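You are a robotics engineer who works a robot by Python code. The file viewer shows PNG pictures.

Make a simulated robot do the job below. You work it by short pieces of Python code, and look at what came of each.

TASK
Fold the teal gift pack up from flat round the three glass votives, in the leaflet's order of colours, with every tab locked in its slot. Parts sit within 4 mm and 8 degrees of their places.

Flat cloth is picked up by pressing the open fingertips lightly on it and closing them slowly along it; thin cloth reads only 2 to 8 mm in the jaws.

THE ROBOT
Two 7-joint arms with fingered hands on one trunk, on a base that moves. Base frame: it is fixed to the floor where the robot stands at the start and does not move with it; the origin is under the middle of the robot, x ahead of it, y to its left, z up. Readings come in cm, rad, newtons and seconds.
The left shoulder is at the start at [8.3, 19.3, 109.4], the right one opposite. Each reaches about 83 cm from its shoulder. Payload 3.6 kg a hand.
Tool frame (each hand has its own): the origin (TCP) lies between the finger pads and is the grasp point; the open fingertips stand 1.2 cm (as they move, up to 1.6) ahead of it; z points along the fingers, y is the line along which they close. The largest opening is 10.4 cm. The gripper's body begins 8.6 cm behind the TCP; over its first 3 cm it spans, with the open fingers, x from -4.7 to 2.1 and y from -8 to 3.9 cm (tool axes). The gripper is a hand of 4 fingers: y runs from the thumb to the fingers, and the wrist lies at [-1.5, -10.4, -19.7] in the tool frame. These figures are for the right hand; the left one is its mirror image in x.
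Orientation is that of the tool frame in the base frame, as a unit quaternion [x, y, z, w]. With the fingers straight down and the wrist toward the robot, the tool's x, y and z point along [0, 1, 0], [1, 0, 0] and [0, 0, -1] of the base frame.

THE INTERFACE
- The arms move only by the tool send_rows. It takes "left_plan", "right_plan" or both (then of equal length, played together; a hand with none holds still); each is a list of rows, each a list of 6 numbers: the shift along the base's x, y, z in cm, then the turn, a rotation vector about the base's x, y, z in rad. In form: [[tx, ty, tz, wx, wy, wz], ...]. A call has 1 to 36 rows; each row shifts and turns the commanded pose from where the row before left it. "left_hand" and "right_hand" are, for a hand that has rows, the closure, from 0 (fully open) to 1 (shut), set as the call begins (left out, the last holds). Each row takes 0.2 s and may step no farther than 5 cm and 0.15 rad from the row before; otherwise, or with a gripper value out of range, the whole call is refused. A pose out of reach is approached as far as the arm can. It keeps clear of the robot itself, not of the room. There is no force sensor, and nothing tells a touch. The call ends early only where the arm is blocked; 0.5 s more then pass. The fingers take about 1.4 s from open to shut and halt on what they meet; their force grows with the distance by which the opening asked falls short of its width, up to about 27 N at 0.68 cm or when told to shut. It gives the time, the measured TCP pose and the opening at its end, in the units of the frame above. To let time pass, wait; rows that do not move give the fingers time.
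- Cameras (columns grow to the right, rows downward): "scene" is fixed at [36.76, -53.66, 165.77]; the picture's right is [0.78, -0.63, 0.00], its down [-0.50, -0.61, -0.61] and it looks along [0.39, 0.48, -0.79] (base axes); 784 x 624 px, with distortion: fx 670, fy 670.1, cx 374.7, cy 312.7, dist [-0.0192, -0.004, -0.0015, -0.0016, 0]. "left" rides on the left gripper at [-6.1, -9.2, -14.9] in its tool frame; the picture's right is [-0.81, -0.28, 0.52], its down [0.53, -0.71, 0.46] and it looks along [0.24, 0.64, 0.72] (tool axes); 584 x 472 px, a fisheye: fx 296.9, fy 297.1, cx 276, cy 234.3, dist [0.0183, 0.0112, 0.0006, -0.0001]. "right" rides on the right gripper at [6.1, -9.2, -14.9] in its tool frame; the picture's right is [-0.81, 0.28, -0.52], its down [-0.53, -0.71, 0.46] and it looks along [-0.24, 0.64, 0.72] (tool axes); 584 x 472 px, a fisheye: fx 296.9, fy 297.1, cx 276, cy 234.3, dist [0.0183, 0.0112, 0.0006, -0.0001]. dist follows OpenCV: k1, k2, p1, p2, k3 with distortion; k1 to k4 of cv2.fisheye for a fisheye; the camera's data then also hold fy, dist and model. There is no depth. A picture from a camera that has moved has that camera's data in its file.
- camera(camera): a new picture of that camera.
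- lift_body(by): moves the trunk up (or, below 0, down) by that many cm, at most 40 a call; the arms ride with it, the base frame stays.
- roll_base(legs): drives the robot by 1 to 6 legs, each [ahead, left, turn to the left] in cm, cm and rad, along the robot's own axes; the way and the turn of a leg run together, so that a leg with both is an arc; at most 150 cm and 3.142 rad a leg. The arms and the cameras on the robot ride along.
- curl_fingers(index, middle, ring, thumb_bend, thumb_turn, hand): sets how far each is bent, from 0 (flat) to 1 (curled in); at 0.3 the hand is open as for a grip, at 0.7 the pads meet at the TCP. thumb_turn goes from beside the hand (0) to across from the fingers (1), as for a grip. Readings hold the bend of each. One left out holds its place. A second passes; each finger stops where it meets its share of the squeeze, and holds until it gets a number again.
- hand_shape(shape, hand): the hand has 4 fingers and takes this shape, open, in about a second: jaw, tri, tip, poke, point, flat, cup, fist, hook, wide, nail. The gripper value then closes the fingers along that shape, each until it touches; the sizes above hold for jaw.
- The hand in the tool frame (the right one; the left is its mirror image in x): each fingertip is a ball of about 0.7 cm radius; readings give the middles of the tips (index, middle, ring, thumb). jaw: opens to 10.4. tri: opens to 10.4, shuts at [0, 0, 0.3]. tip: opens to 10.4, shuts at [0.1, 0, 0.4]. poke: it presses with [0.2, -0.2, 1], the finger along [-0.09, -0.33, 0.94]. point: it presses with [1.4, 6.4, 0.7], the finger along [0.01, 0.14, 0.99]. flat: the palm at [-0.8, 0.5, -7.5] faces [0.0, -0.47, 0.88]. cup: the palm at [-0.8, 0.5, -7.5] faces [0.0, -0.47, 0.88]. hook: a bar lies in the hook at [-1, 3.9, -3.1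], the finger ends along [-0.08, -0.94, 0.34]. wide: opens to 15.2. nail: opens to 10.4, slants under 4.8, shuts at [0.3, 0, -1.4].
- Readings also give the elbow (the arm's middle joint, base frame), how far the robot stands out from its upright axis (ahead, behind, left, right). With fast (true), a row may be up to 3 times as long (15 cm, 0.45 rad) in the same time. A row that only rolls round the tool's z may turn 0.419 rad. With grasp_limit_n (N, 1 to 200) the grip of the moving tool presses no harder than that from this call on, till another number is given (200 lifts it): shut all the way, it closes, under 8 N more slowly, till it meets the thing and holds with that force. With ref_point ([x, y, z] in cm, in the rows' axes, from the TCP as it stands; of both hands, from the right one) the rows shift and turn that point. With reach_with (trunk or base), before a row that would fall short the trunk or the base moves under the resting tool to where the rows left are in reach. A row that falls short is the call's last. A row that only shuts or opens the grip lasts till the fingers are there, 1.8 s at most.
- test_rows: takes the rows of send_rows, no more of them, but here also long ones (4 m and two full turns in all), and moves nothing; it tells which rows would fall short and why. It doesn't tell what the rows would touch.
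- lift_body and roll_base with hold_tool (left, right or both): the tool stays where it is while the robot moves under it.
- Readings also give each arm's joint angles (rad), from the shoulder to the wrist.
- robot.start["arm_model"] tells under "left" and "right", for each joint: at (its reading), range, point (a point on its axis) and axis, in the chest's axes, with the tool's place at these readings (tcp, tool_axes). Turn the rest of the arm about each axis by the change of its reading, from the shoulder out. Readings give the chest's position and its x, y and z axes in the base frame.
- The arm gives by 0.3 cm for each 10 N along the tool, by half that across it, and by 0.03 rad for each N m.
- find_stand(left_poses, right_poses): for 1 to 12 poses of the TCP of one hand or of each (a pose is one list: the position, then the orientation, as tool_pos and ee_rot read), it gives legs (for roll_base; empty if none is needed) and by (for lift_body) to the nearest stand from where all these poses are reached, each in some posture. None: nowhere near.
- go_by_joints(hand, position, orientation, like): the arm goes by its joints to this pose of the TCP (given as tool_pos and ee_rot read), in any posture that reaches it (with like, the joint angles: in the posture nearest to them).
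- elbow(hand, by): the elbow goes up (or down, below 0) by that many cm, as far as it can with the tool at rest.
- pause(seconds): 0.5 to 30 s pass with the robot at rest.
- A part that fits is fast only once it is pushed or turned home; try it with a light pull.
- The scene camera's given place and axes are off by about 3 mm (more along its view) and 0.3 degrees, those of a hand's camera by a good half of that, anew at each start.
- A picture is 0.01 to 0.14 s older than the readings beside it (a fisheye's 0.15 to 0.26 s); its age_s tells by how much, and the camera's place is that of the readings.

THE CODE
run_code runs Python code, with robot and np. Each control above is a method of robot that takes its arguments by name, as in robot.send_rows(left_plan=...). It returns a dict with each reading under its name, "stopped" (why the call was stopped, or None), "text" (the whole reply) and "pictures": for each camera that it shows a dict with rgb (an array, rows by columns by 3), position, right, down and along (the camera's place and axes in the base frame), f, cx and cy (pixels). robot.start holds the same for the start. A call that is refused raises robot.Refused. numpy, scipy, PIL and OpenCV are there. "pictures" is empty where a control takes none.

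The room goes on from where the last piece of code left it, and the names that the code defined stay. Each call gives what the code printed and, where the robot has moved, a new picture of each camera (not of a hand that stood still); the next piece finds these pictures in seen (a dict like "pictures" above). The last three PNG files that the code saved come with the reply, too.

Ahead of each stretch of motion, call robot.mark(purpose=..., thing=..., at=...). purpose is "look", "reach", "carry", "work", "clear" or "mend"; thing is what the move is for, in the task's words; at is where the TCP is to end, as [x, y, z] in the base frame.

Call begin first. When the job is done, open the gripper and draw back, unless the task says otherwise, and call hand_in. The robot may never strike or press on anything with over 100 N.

Request:
begin()

```text
The code runs in /workdir/runs/start0.
t: 0.0
left_tool_pos: [52.36, 19.35, 103.18]
left_ee_rot: [0.707, 0.707, 0.0, 0.001]
left_gripper_width: 10.37
left_shape: jaw
left_bend: [0.3, 0.3, 0.3, 0.3, 0.97]
left_fingertips: [[-0.5, 5.76, 0.34], [1.15, 5.93, 0.37], [2.82, 6.01, -0.04], [0.01, -6.01, 0.2]]
left_joint angles: [1.747, 0.705, -0.546, 2.047, 0.956, -2.011, 0.799]
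left_elbow: [32.07, 38.15, 102.36]
right_tool_pos: [45.14, -24.2, 113.66]
right_ee_rot: [0.708, 0.707, 0.0, -0.001]
right_gripper_width: 10.35
right_shape: jaw
right_bend: [0.3, 0.3, 0.3, 0.3, 0.97]
right_fingertips: [[0.57, 5.83, 0.29], [-1.07, 5.87, 0.43], [-2.81, 5.93, 0.07], [-0.02, -5.86, 0.22]]
right_joint angles: [2.196, 0.991, -0.712, 2.051, -1.71, 2.011, -2.251]
right_elbow: [26.73, -44.05, 112.21]
trunk travel left (down, up): [-32.5, 21.1]
robot x, y, heading: [0.11, -0.07, -0.001]
stands out: [59.9, 27.9, 46.0, 52.1]
chest position: [6.65, 0.04, 110.46]
chest axes: [[0.8388, 0.0, -0.5444], [0.0, 1.0, 0.0], [0.5444, 0.0, 0.8388]]
at 0 s; pictures: scene, right, left
```

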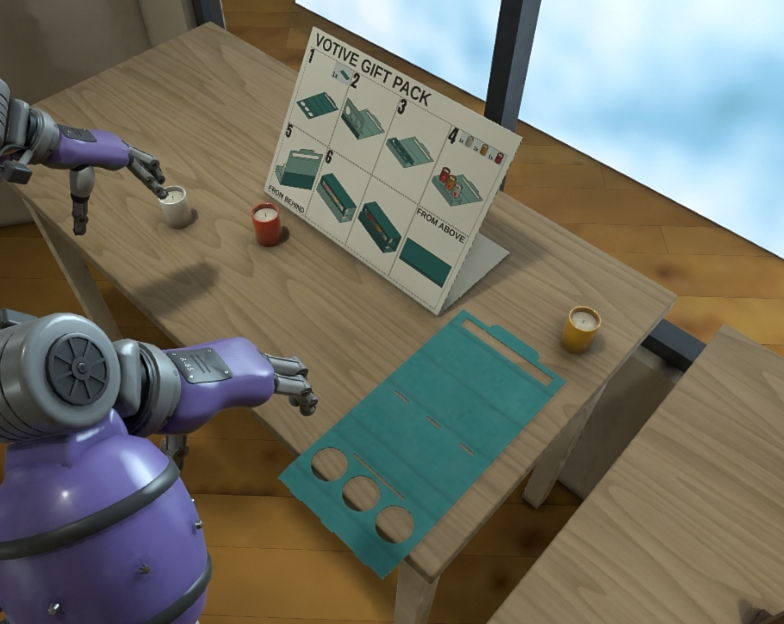

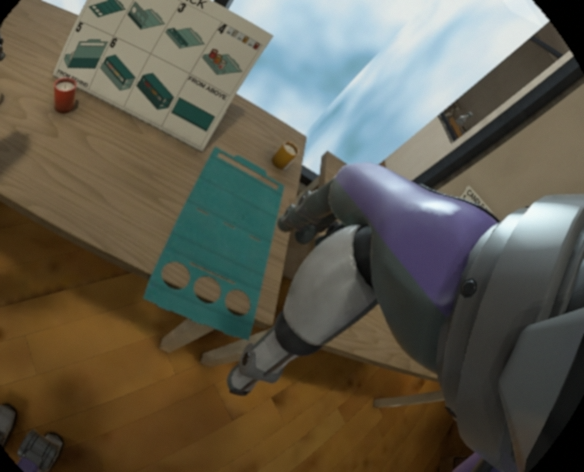

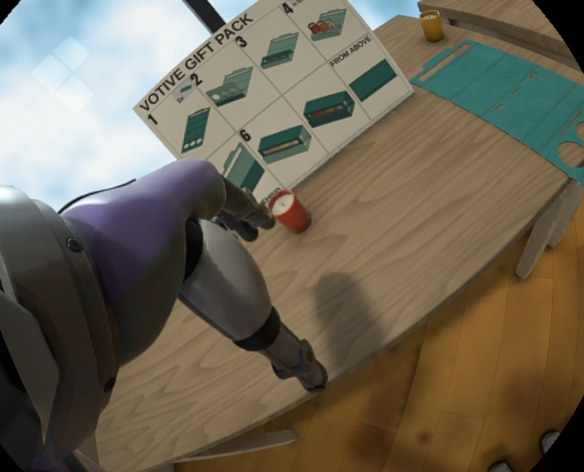

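```python
import numpy as np, cv2
from PIL import Image
st=robot.start
print(st.keys())
for k,v in st['pictures'].items():
    print(k,{a:(b if a!='rgb' else b.shape) for a,b in v.items()})
def crop(p,box,s,name):
    im=Image.fromarray(p['rgb'] if isinstance(p,dict) else p).crop(box)
    im=im.resize((int(im.width*s),int(im.height*s)),Image.LANCZOS); im.save(name); return im
P=st['pictures']
crop(P['scene'],(255,20,530,320),4,'a.png')
crop(P['scene'],(265,290,610,590),4,'b.png')
crop(P['left'],(120,0,430,230),4,'c.png')
print(st['arm_model'])
```

```text
dict_keys(['stopped', 'text', 't', 'left_tool_pos', 'left_ee_rot', 'left_gripper_width', 'left_shape', 'left_bend', 'left_fingertips', 'left_joint angles', 'left_elbow', 'right_tool_pos', 'right_ee_rot', 'right_gripper_width', 'right_shape', 'right_bend', 'right_fingertips', 'right_joint angles', 'right_elbow', 'trunk travel left (down, up)', 'robot x, y, heading', 'stands out', 'chest position', 'chest axes', 'pictures', 'arm_model'])
scene {'position': array([ 36.76, -53.66, 165.77]), 'right': array([ 0.7752, -0.6317,  0.    ]), 'down': array([-0.4982, -0.6114, -0.6148]), 'along': array([ 0.3884,  0.4766, -0.7887]), 'f': 670.0, 'cx': 374.7, 'cy': 312.7, 'fy': 670.1, 'dist': array([-0.0192, -0.004 , -0.0015, -0.0016,  0.    ]), 'model': 'radial', 'age_s': 0.109, 'rgb': (624, 784, 3)}
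right {'position': array([ 35.88, -18.23, 128.37]), 'right': array([ 0.275 , -0.8096,  0.5185]), 'down': array([-0.713 , -0.5335, -0.4549]), 'along': array([ 0.6449, -0.2446, -0.724 ]), 'f': 296.9, 'cx': 276.0, 'cy': 234.3, 'fy': 297.1, 'dist': array([ 0.0183,  0.0112,  0.0006, -0.0001]), 'model': 'fisheye', 'age_s': 0.189, 'rgb': (472, 584, 3)}
left {'position': array([ 43.21,  13.26, 118.14]), 'right': array([-0.2741, -0.8109, -0.5171]), 'down': array([-0.7128,  0.5322, -0.4567]), 'along': array([ 0.6456,  0.2433, -0.7239]), 'f': 296.9, 'cx': 276.0, 'cy': 234.3, 'fy': 297.1, 'dist': array([ 0.0183,  0.0112,  0.0006, -0.0001]), 'model': 'fisheye', 'age_s': 0.188, 'rgb': (472, 584, 3)}
{'left': {'at': [1.74777, 0.70529, -0.54559, 2.04779, 0.95714, -2.0101, 0.79919], 'range': [[-1.15192, 2.96706], [-0.40143, 2.56563], [-2.56563, 2.56563], [0.03491, 2.51327], [-2.86234, 2.86234], [-2.00713, 2.00713], [-3.00197, 3.00197]], 'point': [[2.0, 12.46, 0.0], [2.0, 19.26, 0.0], [9.02, 25.33, 1.25], [25.91, 38.34, 6.81], [26.4, 33.51, 15.17], [22.81, 20.81, 29.63], [27.98, 20.81, 27.75]], 'axis': [[0.0, -1.0, 0.0], [-0.176, 0.0, 0.9844], [-0.7495, -0.6483, -0.134], [0.6369, -0.6508, -0.4133], [0.1835, 0.6486, -0.7386], [-0.2454, -0.6974, -0.6734], [-0.9396, 0.0, 0.3424]], 'slides': [False, False, False, False, False, False, False], 'tcp': [42.31, 19.3, 18.77], 'tool_axes': [[0.0, 1.0, -0.0001], [0.8389, 0.0, 0.5443], [0.5443, 0.0, -0.8389]]}, 'right': {'at': [2.19632, 0.99117, -0.71244, 2.05024, -1.70972, 2.00992, -2.25147], 'range': [[-1.15192, 2.96706], [-0.40143, 2.56563], [-2.56563, 2.56563], [0.03491, 2.51327], [-2.86234, 2.86234], [-2.00713, 2.00713], [-3.00197, 3.00197]], 'point': [[2.0, -12.46, 0.0], [2.0, -19.26, 0.0], [6.16, -27.09, 3.0], [15.85, -44.32, 12.73], [15.12, -39.52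, 21.09], [11.11, -25.74, 34.41], [16.28, -25.74, 32.53]], 'axis': [[0.0, -1.0, 0.0], [0.5856, 0.0, -0.8106], [0.444, -0.8367, 0.3207], [-0.896, -0.4145, 0.1592], [-0.2046, 0.7036, 0.6805], [-0.2661, 0.629, -0.7304], [0.9396, 0.0, -0.3423]], 'slides': [False, False, False, False, False, False, False], 'tcp': [30.61, -24.24, 23.55], 'tool_axes': [[-0.0001, 1.0, -0.0004], [0.8389, 0.0003, 0.5444], [0.5444, -0.0003, -0.8389]]}}
at 0 s; pictures: a.png, b.png, c.png
```

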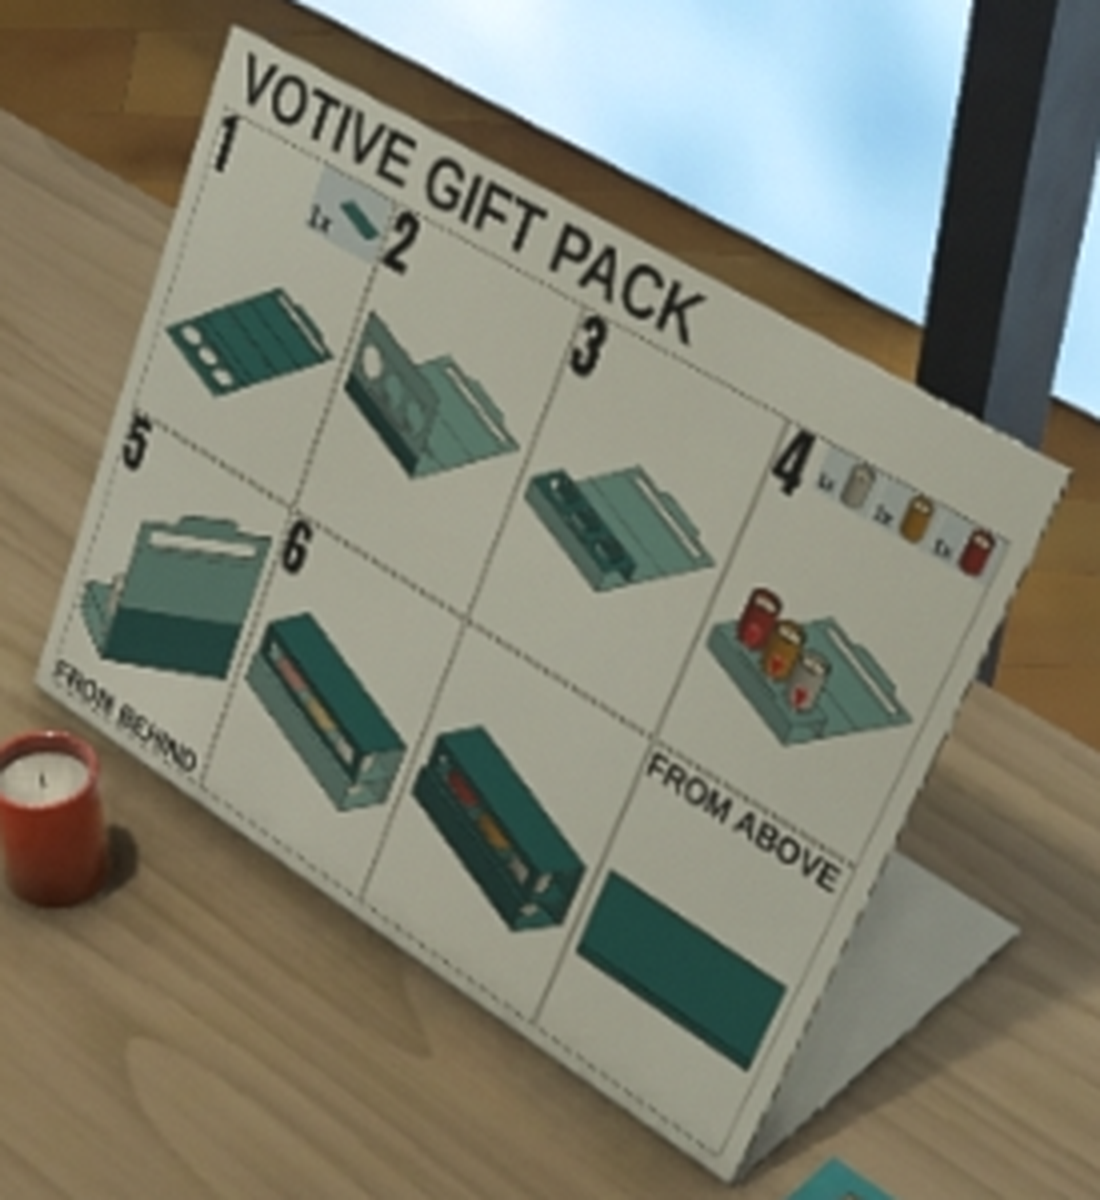

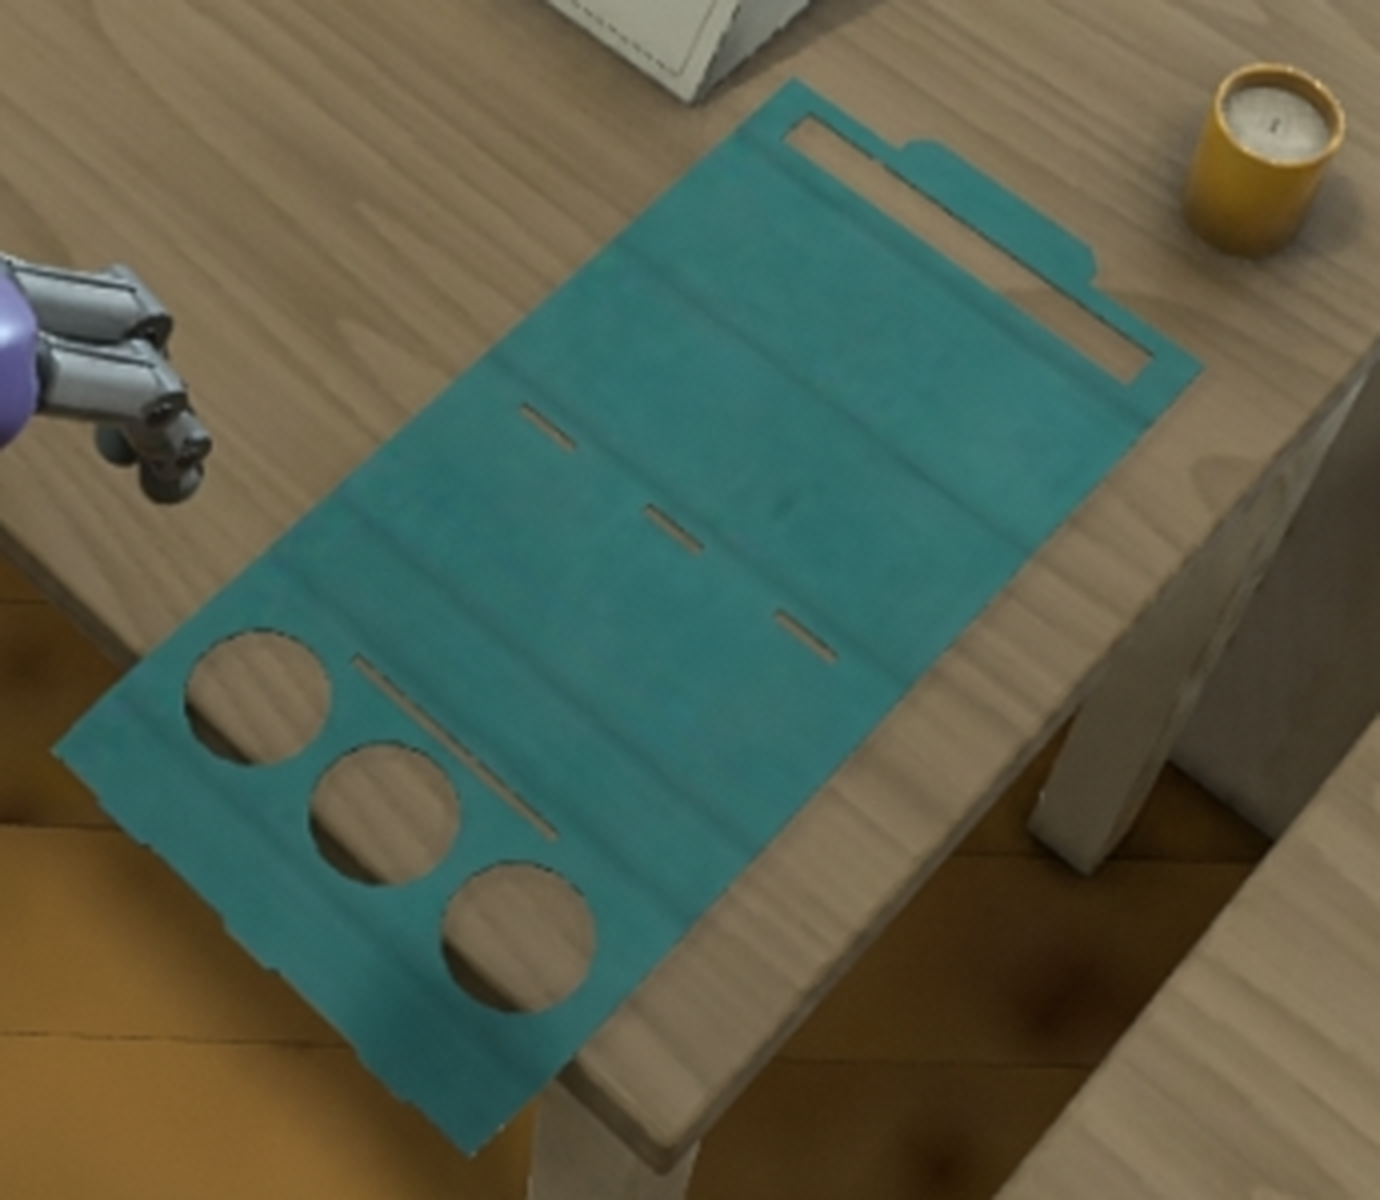

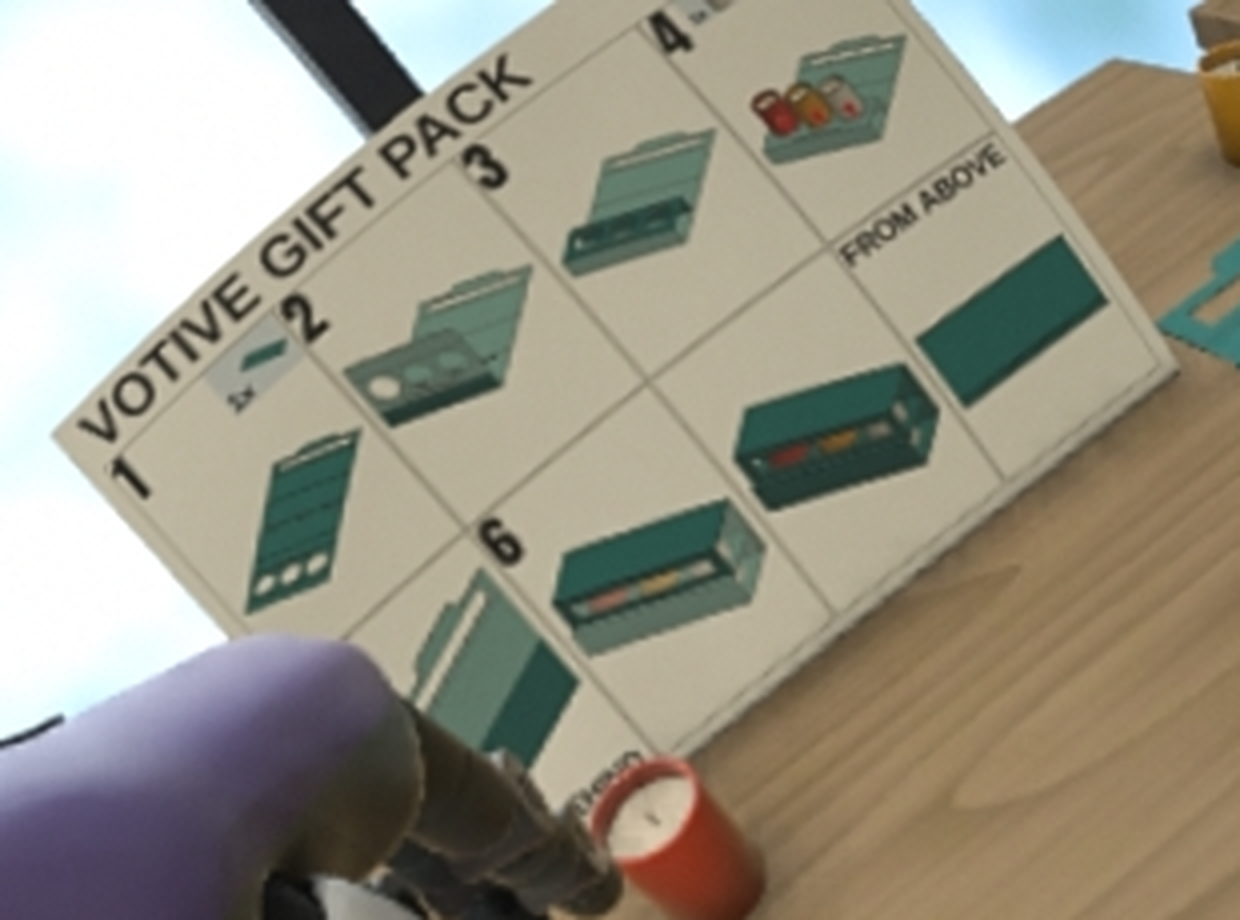

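```python
from scipy.spatial.transform import Rotation as Rot
np.set_printoptions(precision=3,suppress=True,linewidth=150)
def K_(p): return np.array([[p['f'],0,p['cx']],[0,p.get('fy',p['f']),p['cy']],[0,0,1.]])
def Rc(p):
    R=np.array([p['right'],p['down'],p['along']]).T
    u,s,vt=np.linalg.svd(R); return u@vt
def ray(p,uv):
    uv=np.array(uv,float).reshape(-1,1,2)
    if p['model']=='fisheye': n=cv2.fisheye.undistortPoints(uv,K_(p),np.array(p['dist'],float))
    else: n=cv2.undistortPoints(uv,K_(p),np.array(p['dist'],float))
    n=n.reshape(-1,2); d=np.c_[n,np.ones(len(n))]@Rc(p).T
    return d/np.linalg.norm(d,axis=1,keepdims=True)
def proj(p,X):
    X=np.array(X,float).reshape(-1,3); c=(X-p['position'])@Rc(p)
    if p['model']=='fisheye':
        r=np.hypot(c[:,0],c[:,1]); th=np.arctan2(r,c[:,2]); k=p['dist']
        td=th*(1+k[0]*th**2+k[1]*th**4+k[2]*th**6+k[3]*th**8); s=td/np.maximum(r,1e-9)
        return np.c_[p['f']*c[:,0]*s+p['cx'],p['fy']*c[:,1]*s+p['cy']]
    x=c[:,0]/c[:,2];y=c[:,1]/c[:,2];k1,k2,p1,p2,k3=p['dist'];r2=x*x+y*y
    f=1+k1*r2+k2*r2**2+k3*r2**3
    return np.c_[p['f']*(x*f+2*p1*x*y+p2*(r2+2*x*x))+p['cx'],p['fy']*(y*f+p1*(r2+2*y*y)+2*p2*x*y)+p['cy']]
def onz(p,uv,z):
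    d=ray(p,uv); t=(z-p['position'][2])/d[:,2]; return p['position']+d*t[:,None]
def tri(obs):
    A=np.zeros((3,3));b=np.zeros(3)
    for p,uv in obs:
        d=ray(p,uv)[0];M=np.eye(3)-np.outer(d,d);A+=M;b+=M@p['position']
    X=np.linalg.solve(A,b)
    return X,[np.round(proj(p,X)[0]-uv,1) for p,uv in obs]
def rect(p,o,u,v,w,h,s):
    a,b=np.meshgrid((np.arange(int(w*s))+.5)/s,(np.arange(int(h*s))+.5)/s)
    X=np.array(o)+a[...,None]*np.array(u)+b[...,None]*np.array(v)
    m=proj(p,X.reshape(-1,3)).reshape(a.shape+(2,)).astype(np.float32)
    return cv2.remap(p['rgb'],m[...,0],m[...,1],cv2.INTER_CUBIC)
def gcrop(p,box,s,name,pts=None,step=10,grid=True):
    from PIL import ImageDraw
    im=Image.fromarray(p['rgb']).crop(box); im=im.resize((int(im.width*s),int(im.height*s)),Image.BICUBIC)
    d=ImageDraw.Draw(im)
    if grid:
        for x in range(-(-box[0]//step)*step,box[2],step):
            X=(x-box[0]+.5)*s; d.line([X,0,X,8],fill='yellow'); d.text((X+2,8),str(x),fill='yellow')
        for y in range(-(-box[1]//step)*step,box[3],step):
            Y=(y-box[1]+.5)*s; d.line([0,Y,8,Y],fill='yellow'); d.text((10,Y-5),str(y),fill='yellow')
    if pts is not None:
        for q in proj(p,pts):
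            X=(q[0]-box[0]+.5)*s;Y=(q[1]-box[1]+.5)*s; d.ellipse([X-2,Y-2,X+2,Y+2],fill='red')
    im.save(name)
gcrop(P['right'],(130,130,320,350),6,'a.png')
gcrop(P['left'],(390,0,584,200),6,'b.png')
gcrop(P['right'],(40,0,290,170),5,'c.png')
```

```text
at 0 s; pictures: a.png, b.png, c.png
```

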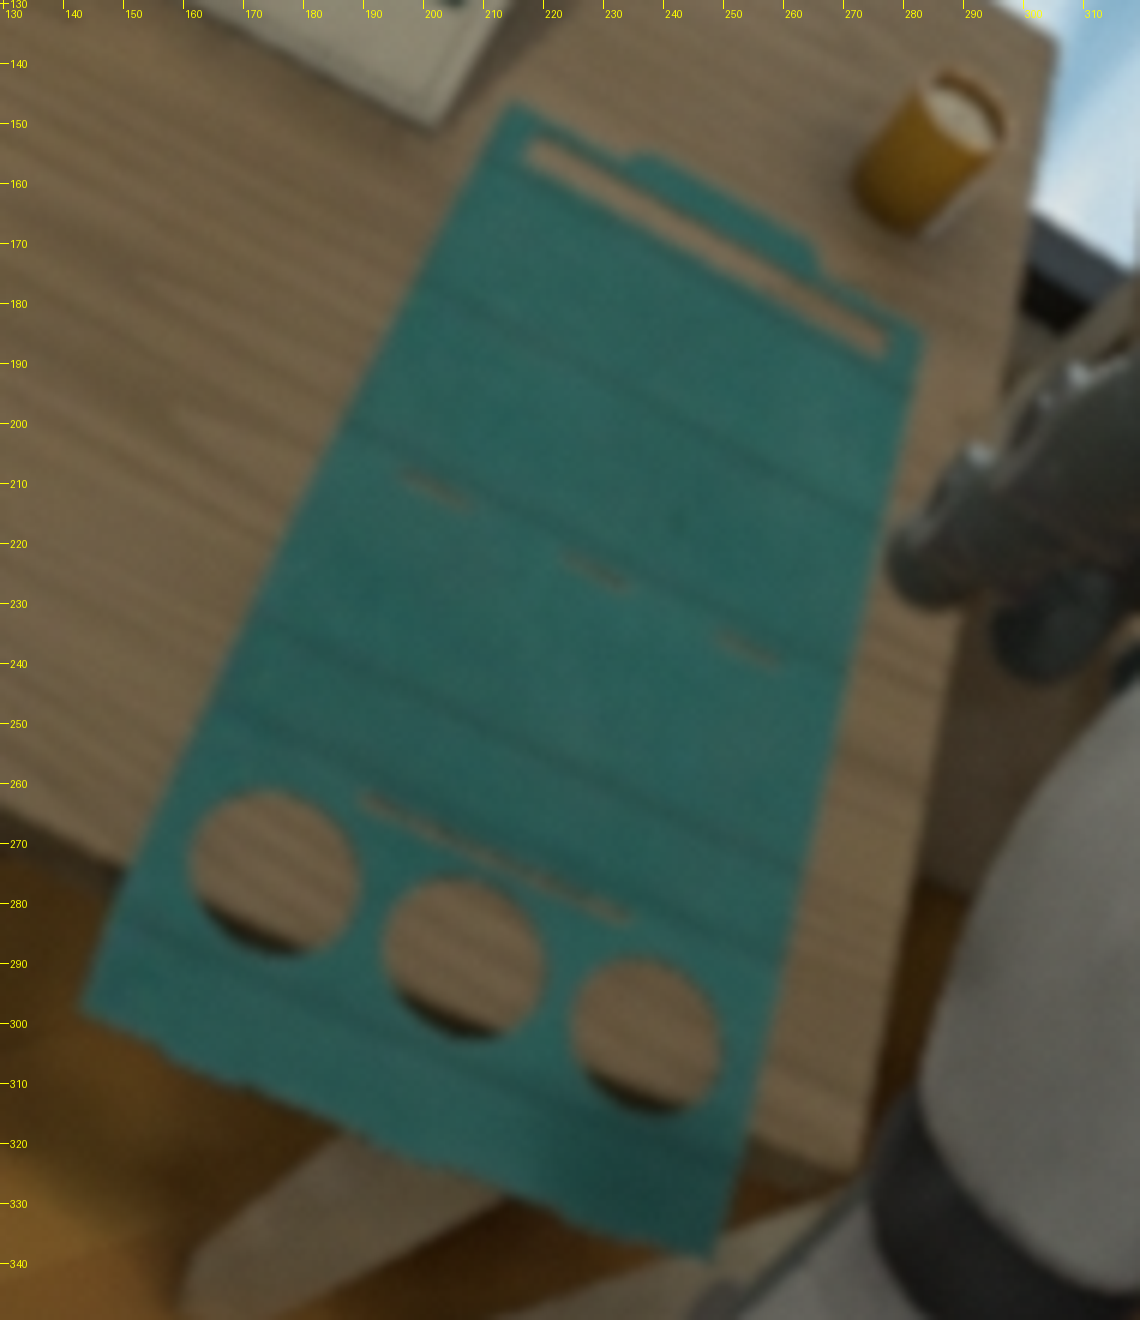

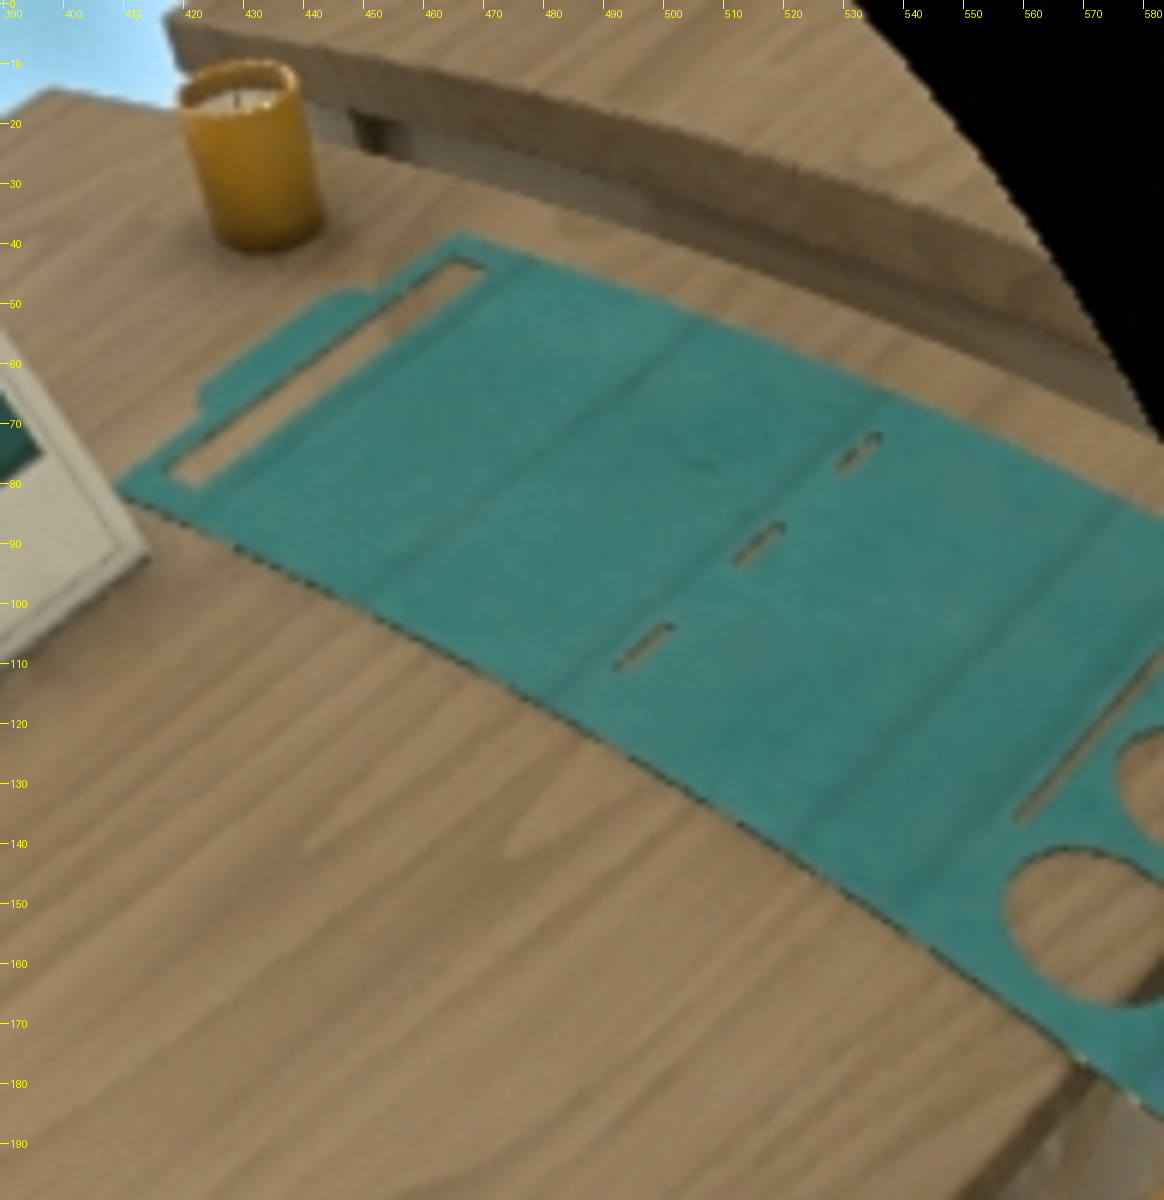

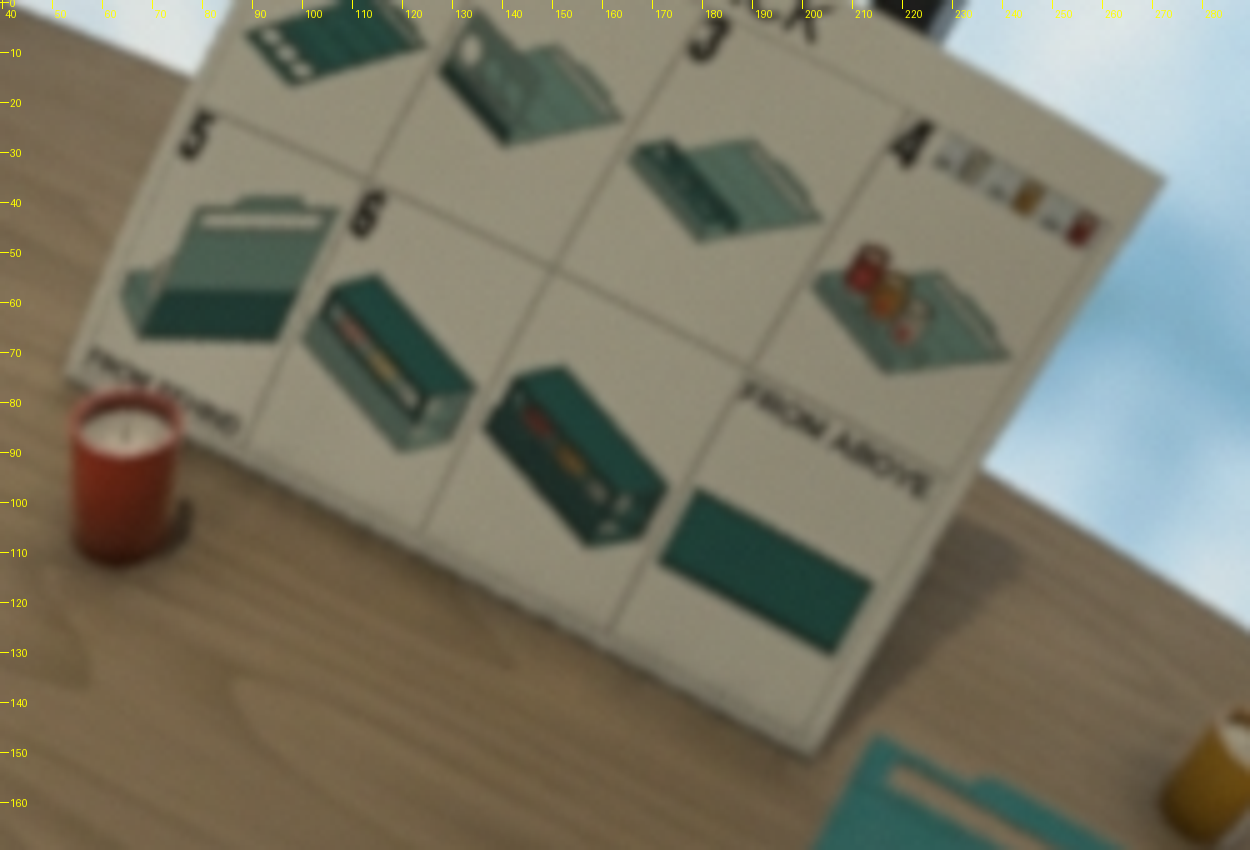

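```python
def S(x,y): return (265+x/4-.5,290+y/4-.5)
def Rr(x,y): return (130+x/6-.5,130+y/6-.5)
def L(x,y): return (390+x/6-.5,y/6-.5)
sc,rc,lc=P['scene'],P['right'],P['left']
pts={'FL':[(sc,S(795,77)),(rc,Rr(512,98))],
'FR':[(sc,S(1203,367)),(rc,Rr(924,330)),(lc,L(462,231))],
'NL':[(sc,S(51,750)),(rc,Rr(78,1008))],
'NR':[(sc,S(471,1157)),(rc,Rr(712,1263))],
'slotL':[(sc,S(548,427)),(rc,Rr(437,488)),(lc,L(645,647))],
'slotM':[(sc,S(673,528)),(rc,Rr(598,572)),(lc,L(759,544))],
'slotR':[(sc,S(806,636)),(rc,Rr(748,650)),(lc,L(858,452))],
'holeL':[(sc,S(257,697)),(rc,Rr(274,872)),(lc,L(1100,925))],
'holeM':[(sc,S(385,813)),(rc,Rr(463,958))],
'holeR':[(sc,S(518,936)),(rc,Rr(645,1036))],
'wickA':[(sc,S(1275,131)),(lc,L(238,105))],
'leafBR':[(sc,S(692,102)),(rc,Rr(435,132)),(lc,L(150,558))],
'leafTR':[(sc,(255+1072/4-.5,20+469/4-.5)),(rc,(40+1167/5-.5,179/5-.5))],
'leafTL':[(sc,(255+233/4-.5,20+24/4-.5)),(lc,(120+51/4-.5,433/4-.5))],
'leafBL':[(sc,(255+36/4-.5,20+685/4-.5)),(rc,(40+64/5-.5,378/5-.5))],
'wickR':[(sc,(255+43/4-.5,20+784/4-.5)),(rc,(40+126/5-.5,438/5-.5)),(lc,(120+655/4-.5,822/4-.5))],
}
T3={}
for k,o in pts.items():
    X,e=tri(o);T3[k]=X;print(k,X,e)
```

```text
FL [ 88.737 -11.945  83.018] [array([0. , 0.6]), array([-0. , -0.4])]
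FR [ 91.513 -30.788  82.693] [array([ 0.8, -1.5]), array([-0.2, -0. ]), array([1. , 0.5])]
NL [ 50.153 -17.114  83.69 ] [array([ 0.1, -0.2]), array([-0. ,  0.2])]
NR [ 52.691 -35.643  83.208] [array([ 0.4, -0.6]), array([-0.1,  0.5])]
slotL [ 71.364 -17.715  82.533] [array([ 1.8, -0.4]), array([-1.2, -1.1]), array([1.8, 0.6])]
slotM [ 72.063 -23.619  82.574] [array([ 1.9, -0.3]), array([-1.2, -1.2]), array([1.9, 0.6])]
slotR [ 72.817 -29.466  82.519] [array([ 1.5, -0.8]), array([-0.6, -1. ]), array([1.7, 0.9])]
holeL [ 57.013 -19.524  82.439] [array([ 2.2, -0.2]), array([-1.3, -1.3]), array([2.1, 1. ])]
holeM [ 57.342 -25.543  83.171] [array([-0.1,  0.2]), array([ 0. , -0.2])]
holeR [ 58.102 -31.341  83.073] [array([-0.,  0.]), array([ 0., -0.])]
wickA [ 98.14  -26.988  87.707] [array([ 0.6, -2.1]), array([1.3, 0.8])]
leafBR [ 85.184 -10.181  82.625] [array([1.4, 0.3]), array([-1.1, -1.2]), array([1.3, 0.2])]
leafTR [ 99.719  -8.424 108.509] [array([0.4, 1.2]), array([-0.2, -0.7])]
leafTL [ 94.245  32.642 108.836] [array([0.3, 0.7]), array([-0.7, -0.1])]
leafBL [79.604 30.753 82.836] [array([0.9, 1.5]), array([-0.6, -1.1])]
wickR [74.101 20.629 87.722] [array([1.3, 0.7]), array([-0.8, -1.7]), array([1.4, 0.8])]
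at 0 s; pictures: none, as the robot has not moved
```

```python
from PIL import ImageDraw
def topview(p,z,x0,x1,y0,y1,s,name,pts=None,step=2):
    # picture up = +x, right = -y
    im=Image.fromarray(rect(p,[x1,y1,z],[0,-1,0],[-1,0,0],y1-y0,x1-x0,s)); d=ImageDraw.Draw(im)
    for x in range(int(np.ceil(x0/step))*step,int(x1)+1,step):
        Y=(x1-x)*s; d.line([0,Y,10,Y],fill='yellow'); d.text((12,Y-5),str(x),fill='yellow')
    for y in range(int(np.ceil(y0/step))*step,int(y1)+1,step):
        X=(y1-y)*s; d.line([X,0,X,10],fill='yellow'); d.text((X-6,12),str(y),fill='yellow')
    if pts is not None:
        for q in pts:
            X=(y1-q[1])*s;Y=(x1-q[0])*s; d.ellipse([X-2,Y-2,X+2,Y+2],fill='red')
    im.save(name); return im
# multi-frame average of the scene
ims=[robot.camera(camera='scene')['pictures']['scene']['rgb'].astype(float) for i in range(6)]
sc2=dict(sc); sc2['rgb']=np.clip(np.mean(ims,0),0,255).astype(np.uint8)
topview(sc2,82.9,46,104,-42,-6,24,'a.png')
u=T3['leafTR']-T3['leafTL'];v=T3['leafBL']-T3['leafTL'];w=np.linalg.norm(u);h=np.linalg.norm(v)
Image.fromarray(rect(sc2,T3['leafTL'],u/w,v/h,w,h,38)).save('b.png')
ims=[robot.camera(camera='left')['pictures']['left']['rgb'].astype(float) for i in range(6)]
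lc2=dict(lc); lc2['rgb']=np.clip(np.mean(ims,0),0,255).astype(np.uint8)
Image.fromarray(rect(lc2,T3['leafTL'],u/w,v/h,w,h,38)).save('c.png')
```

```text
at 0 s; pictures: a.png, b.png, c.png
```

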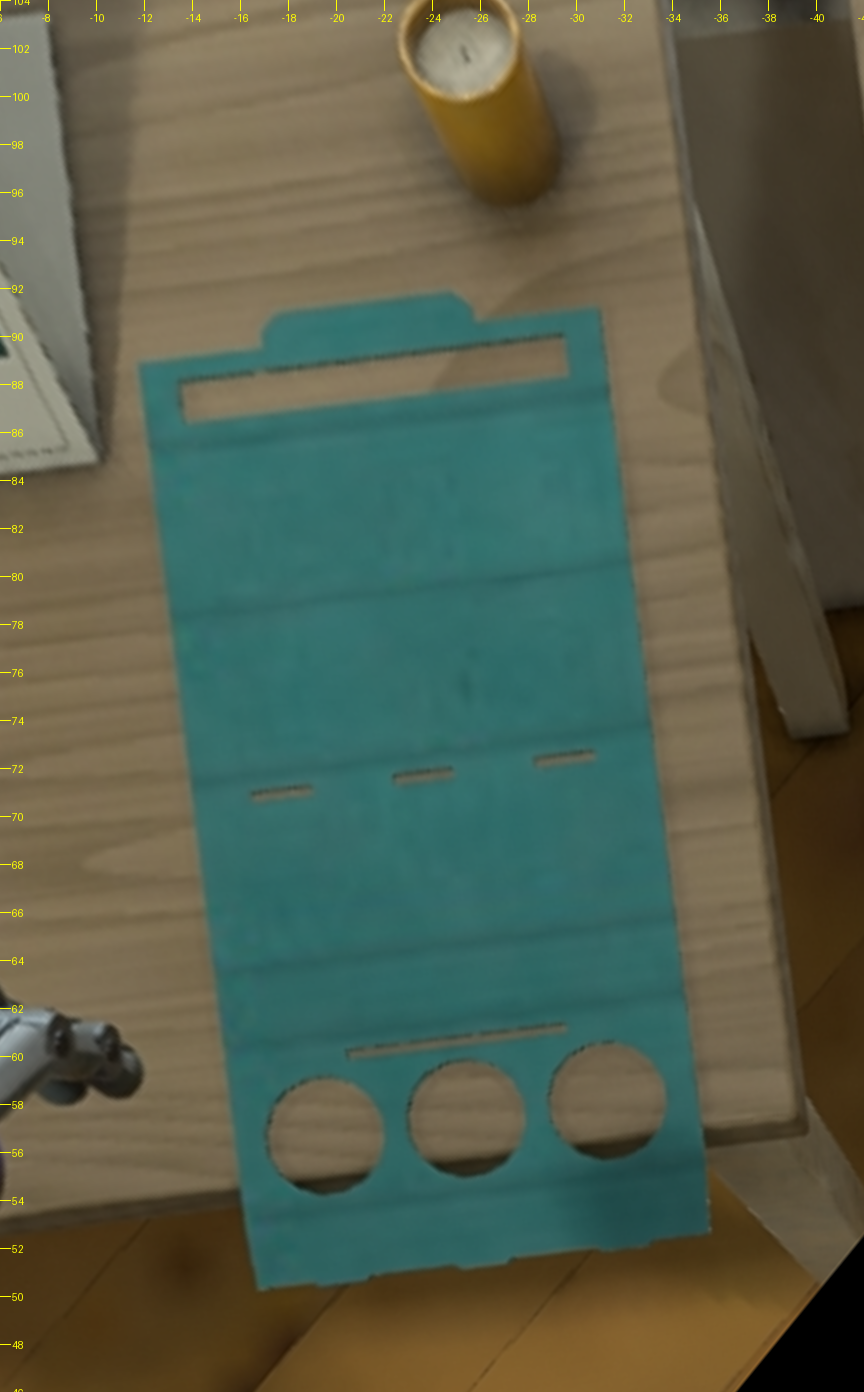

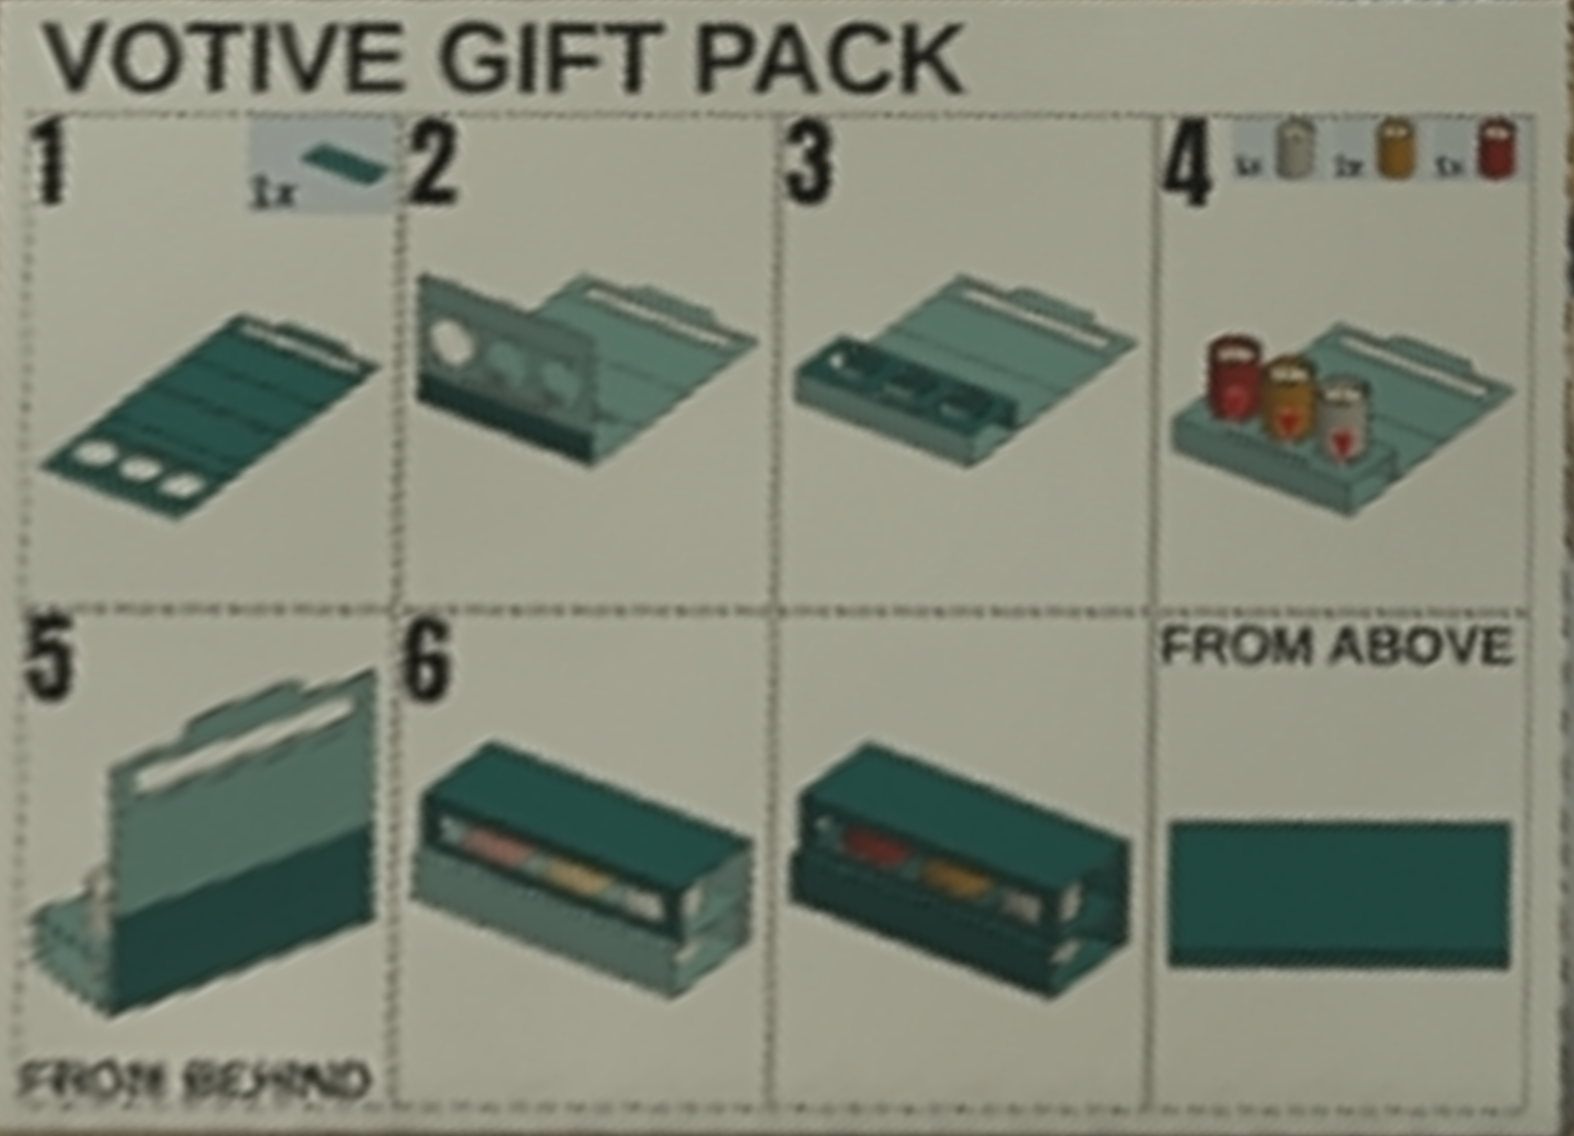

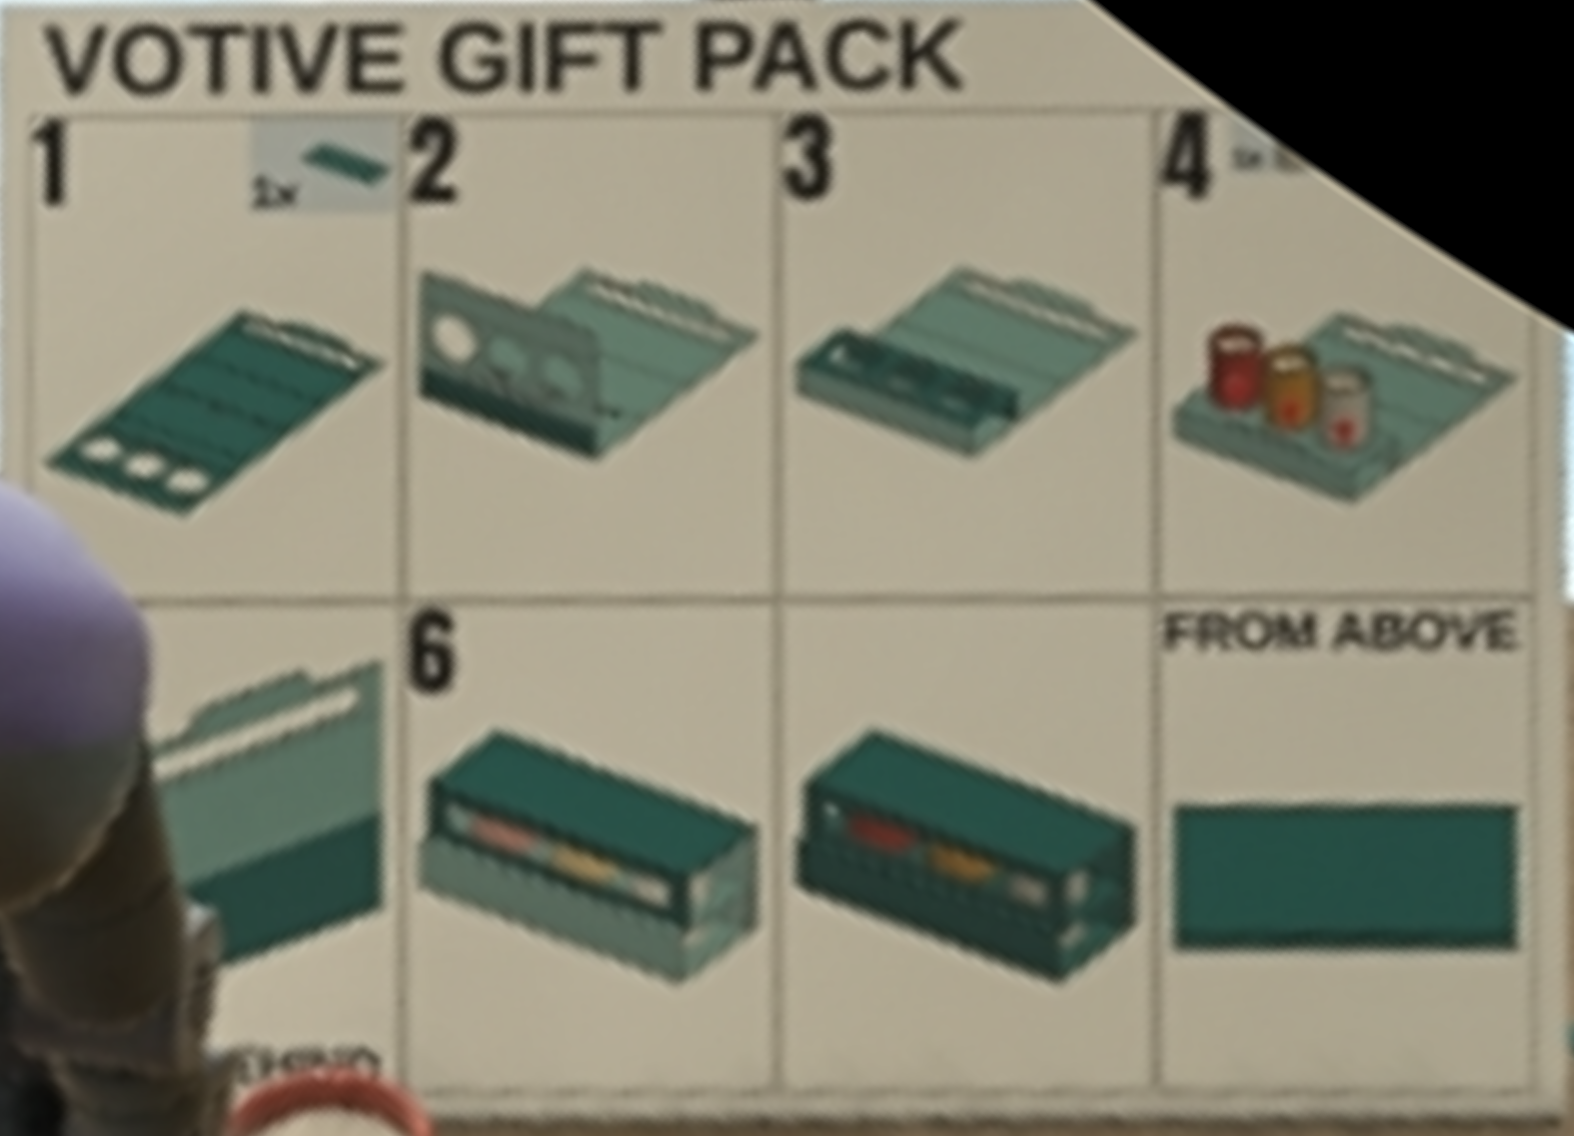

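```python
gcrop(sc2,(600,270,784,480),6,'a.png')
gcrop(rc,(270,110,370,210),10,'b.png')
gcrop(sc2,(0,100,330,480),3.5,'c.png',step=20)
```

```text
at 0 s; pictures: a.png, b.png, c.png
```

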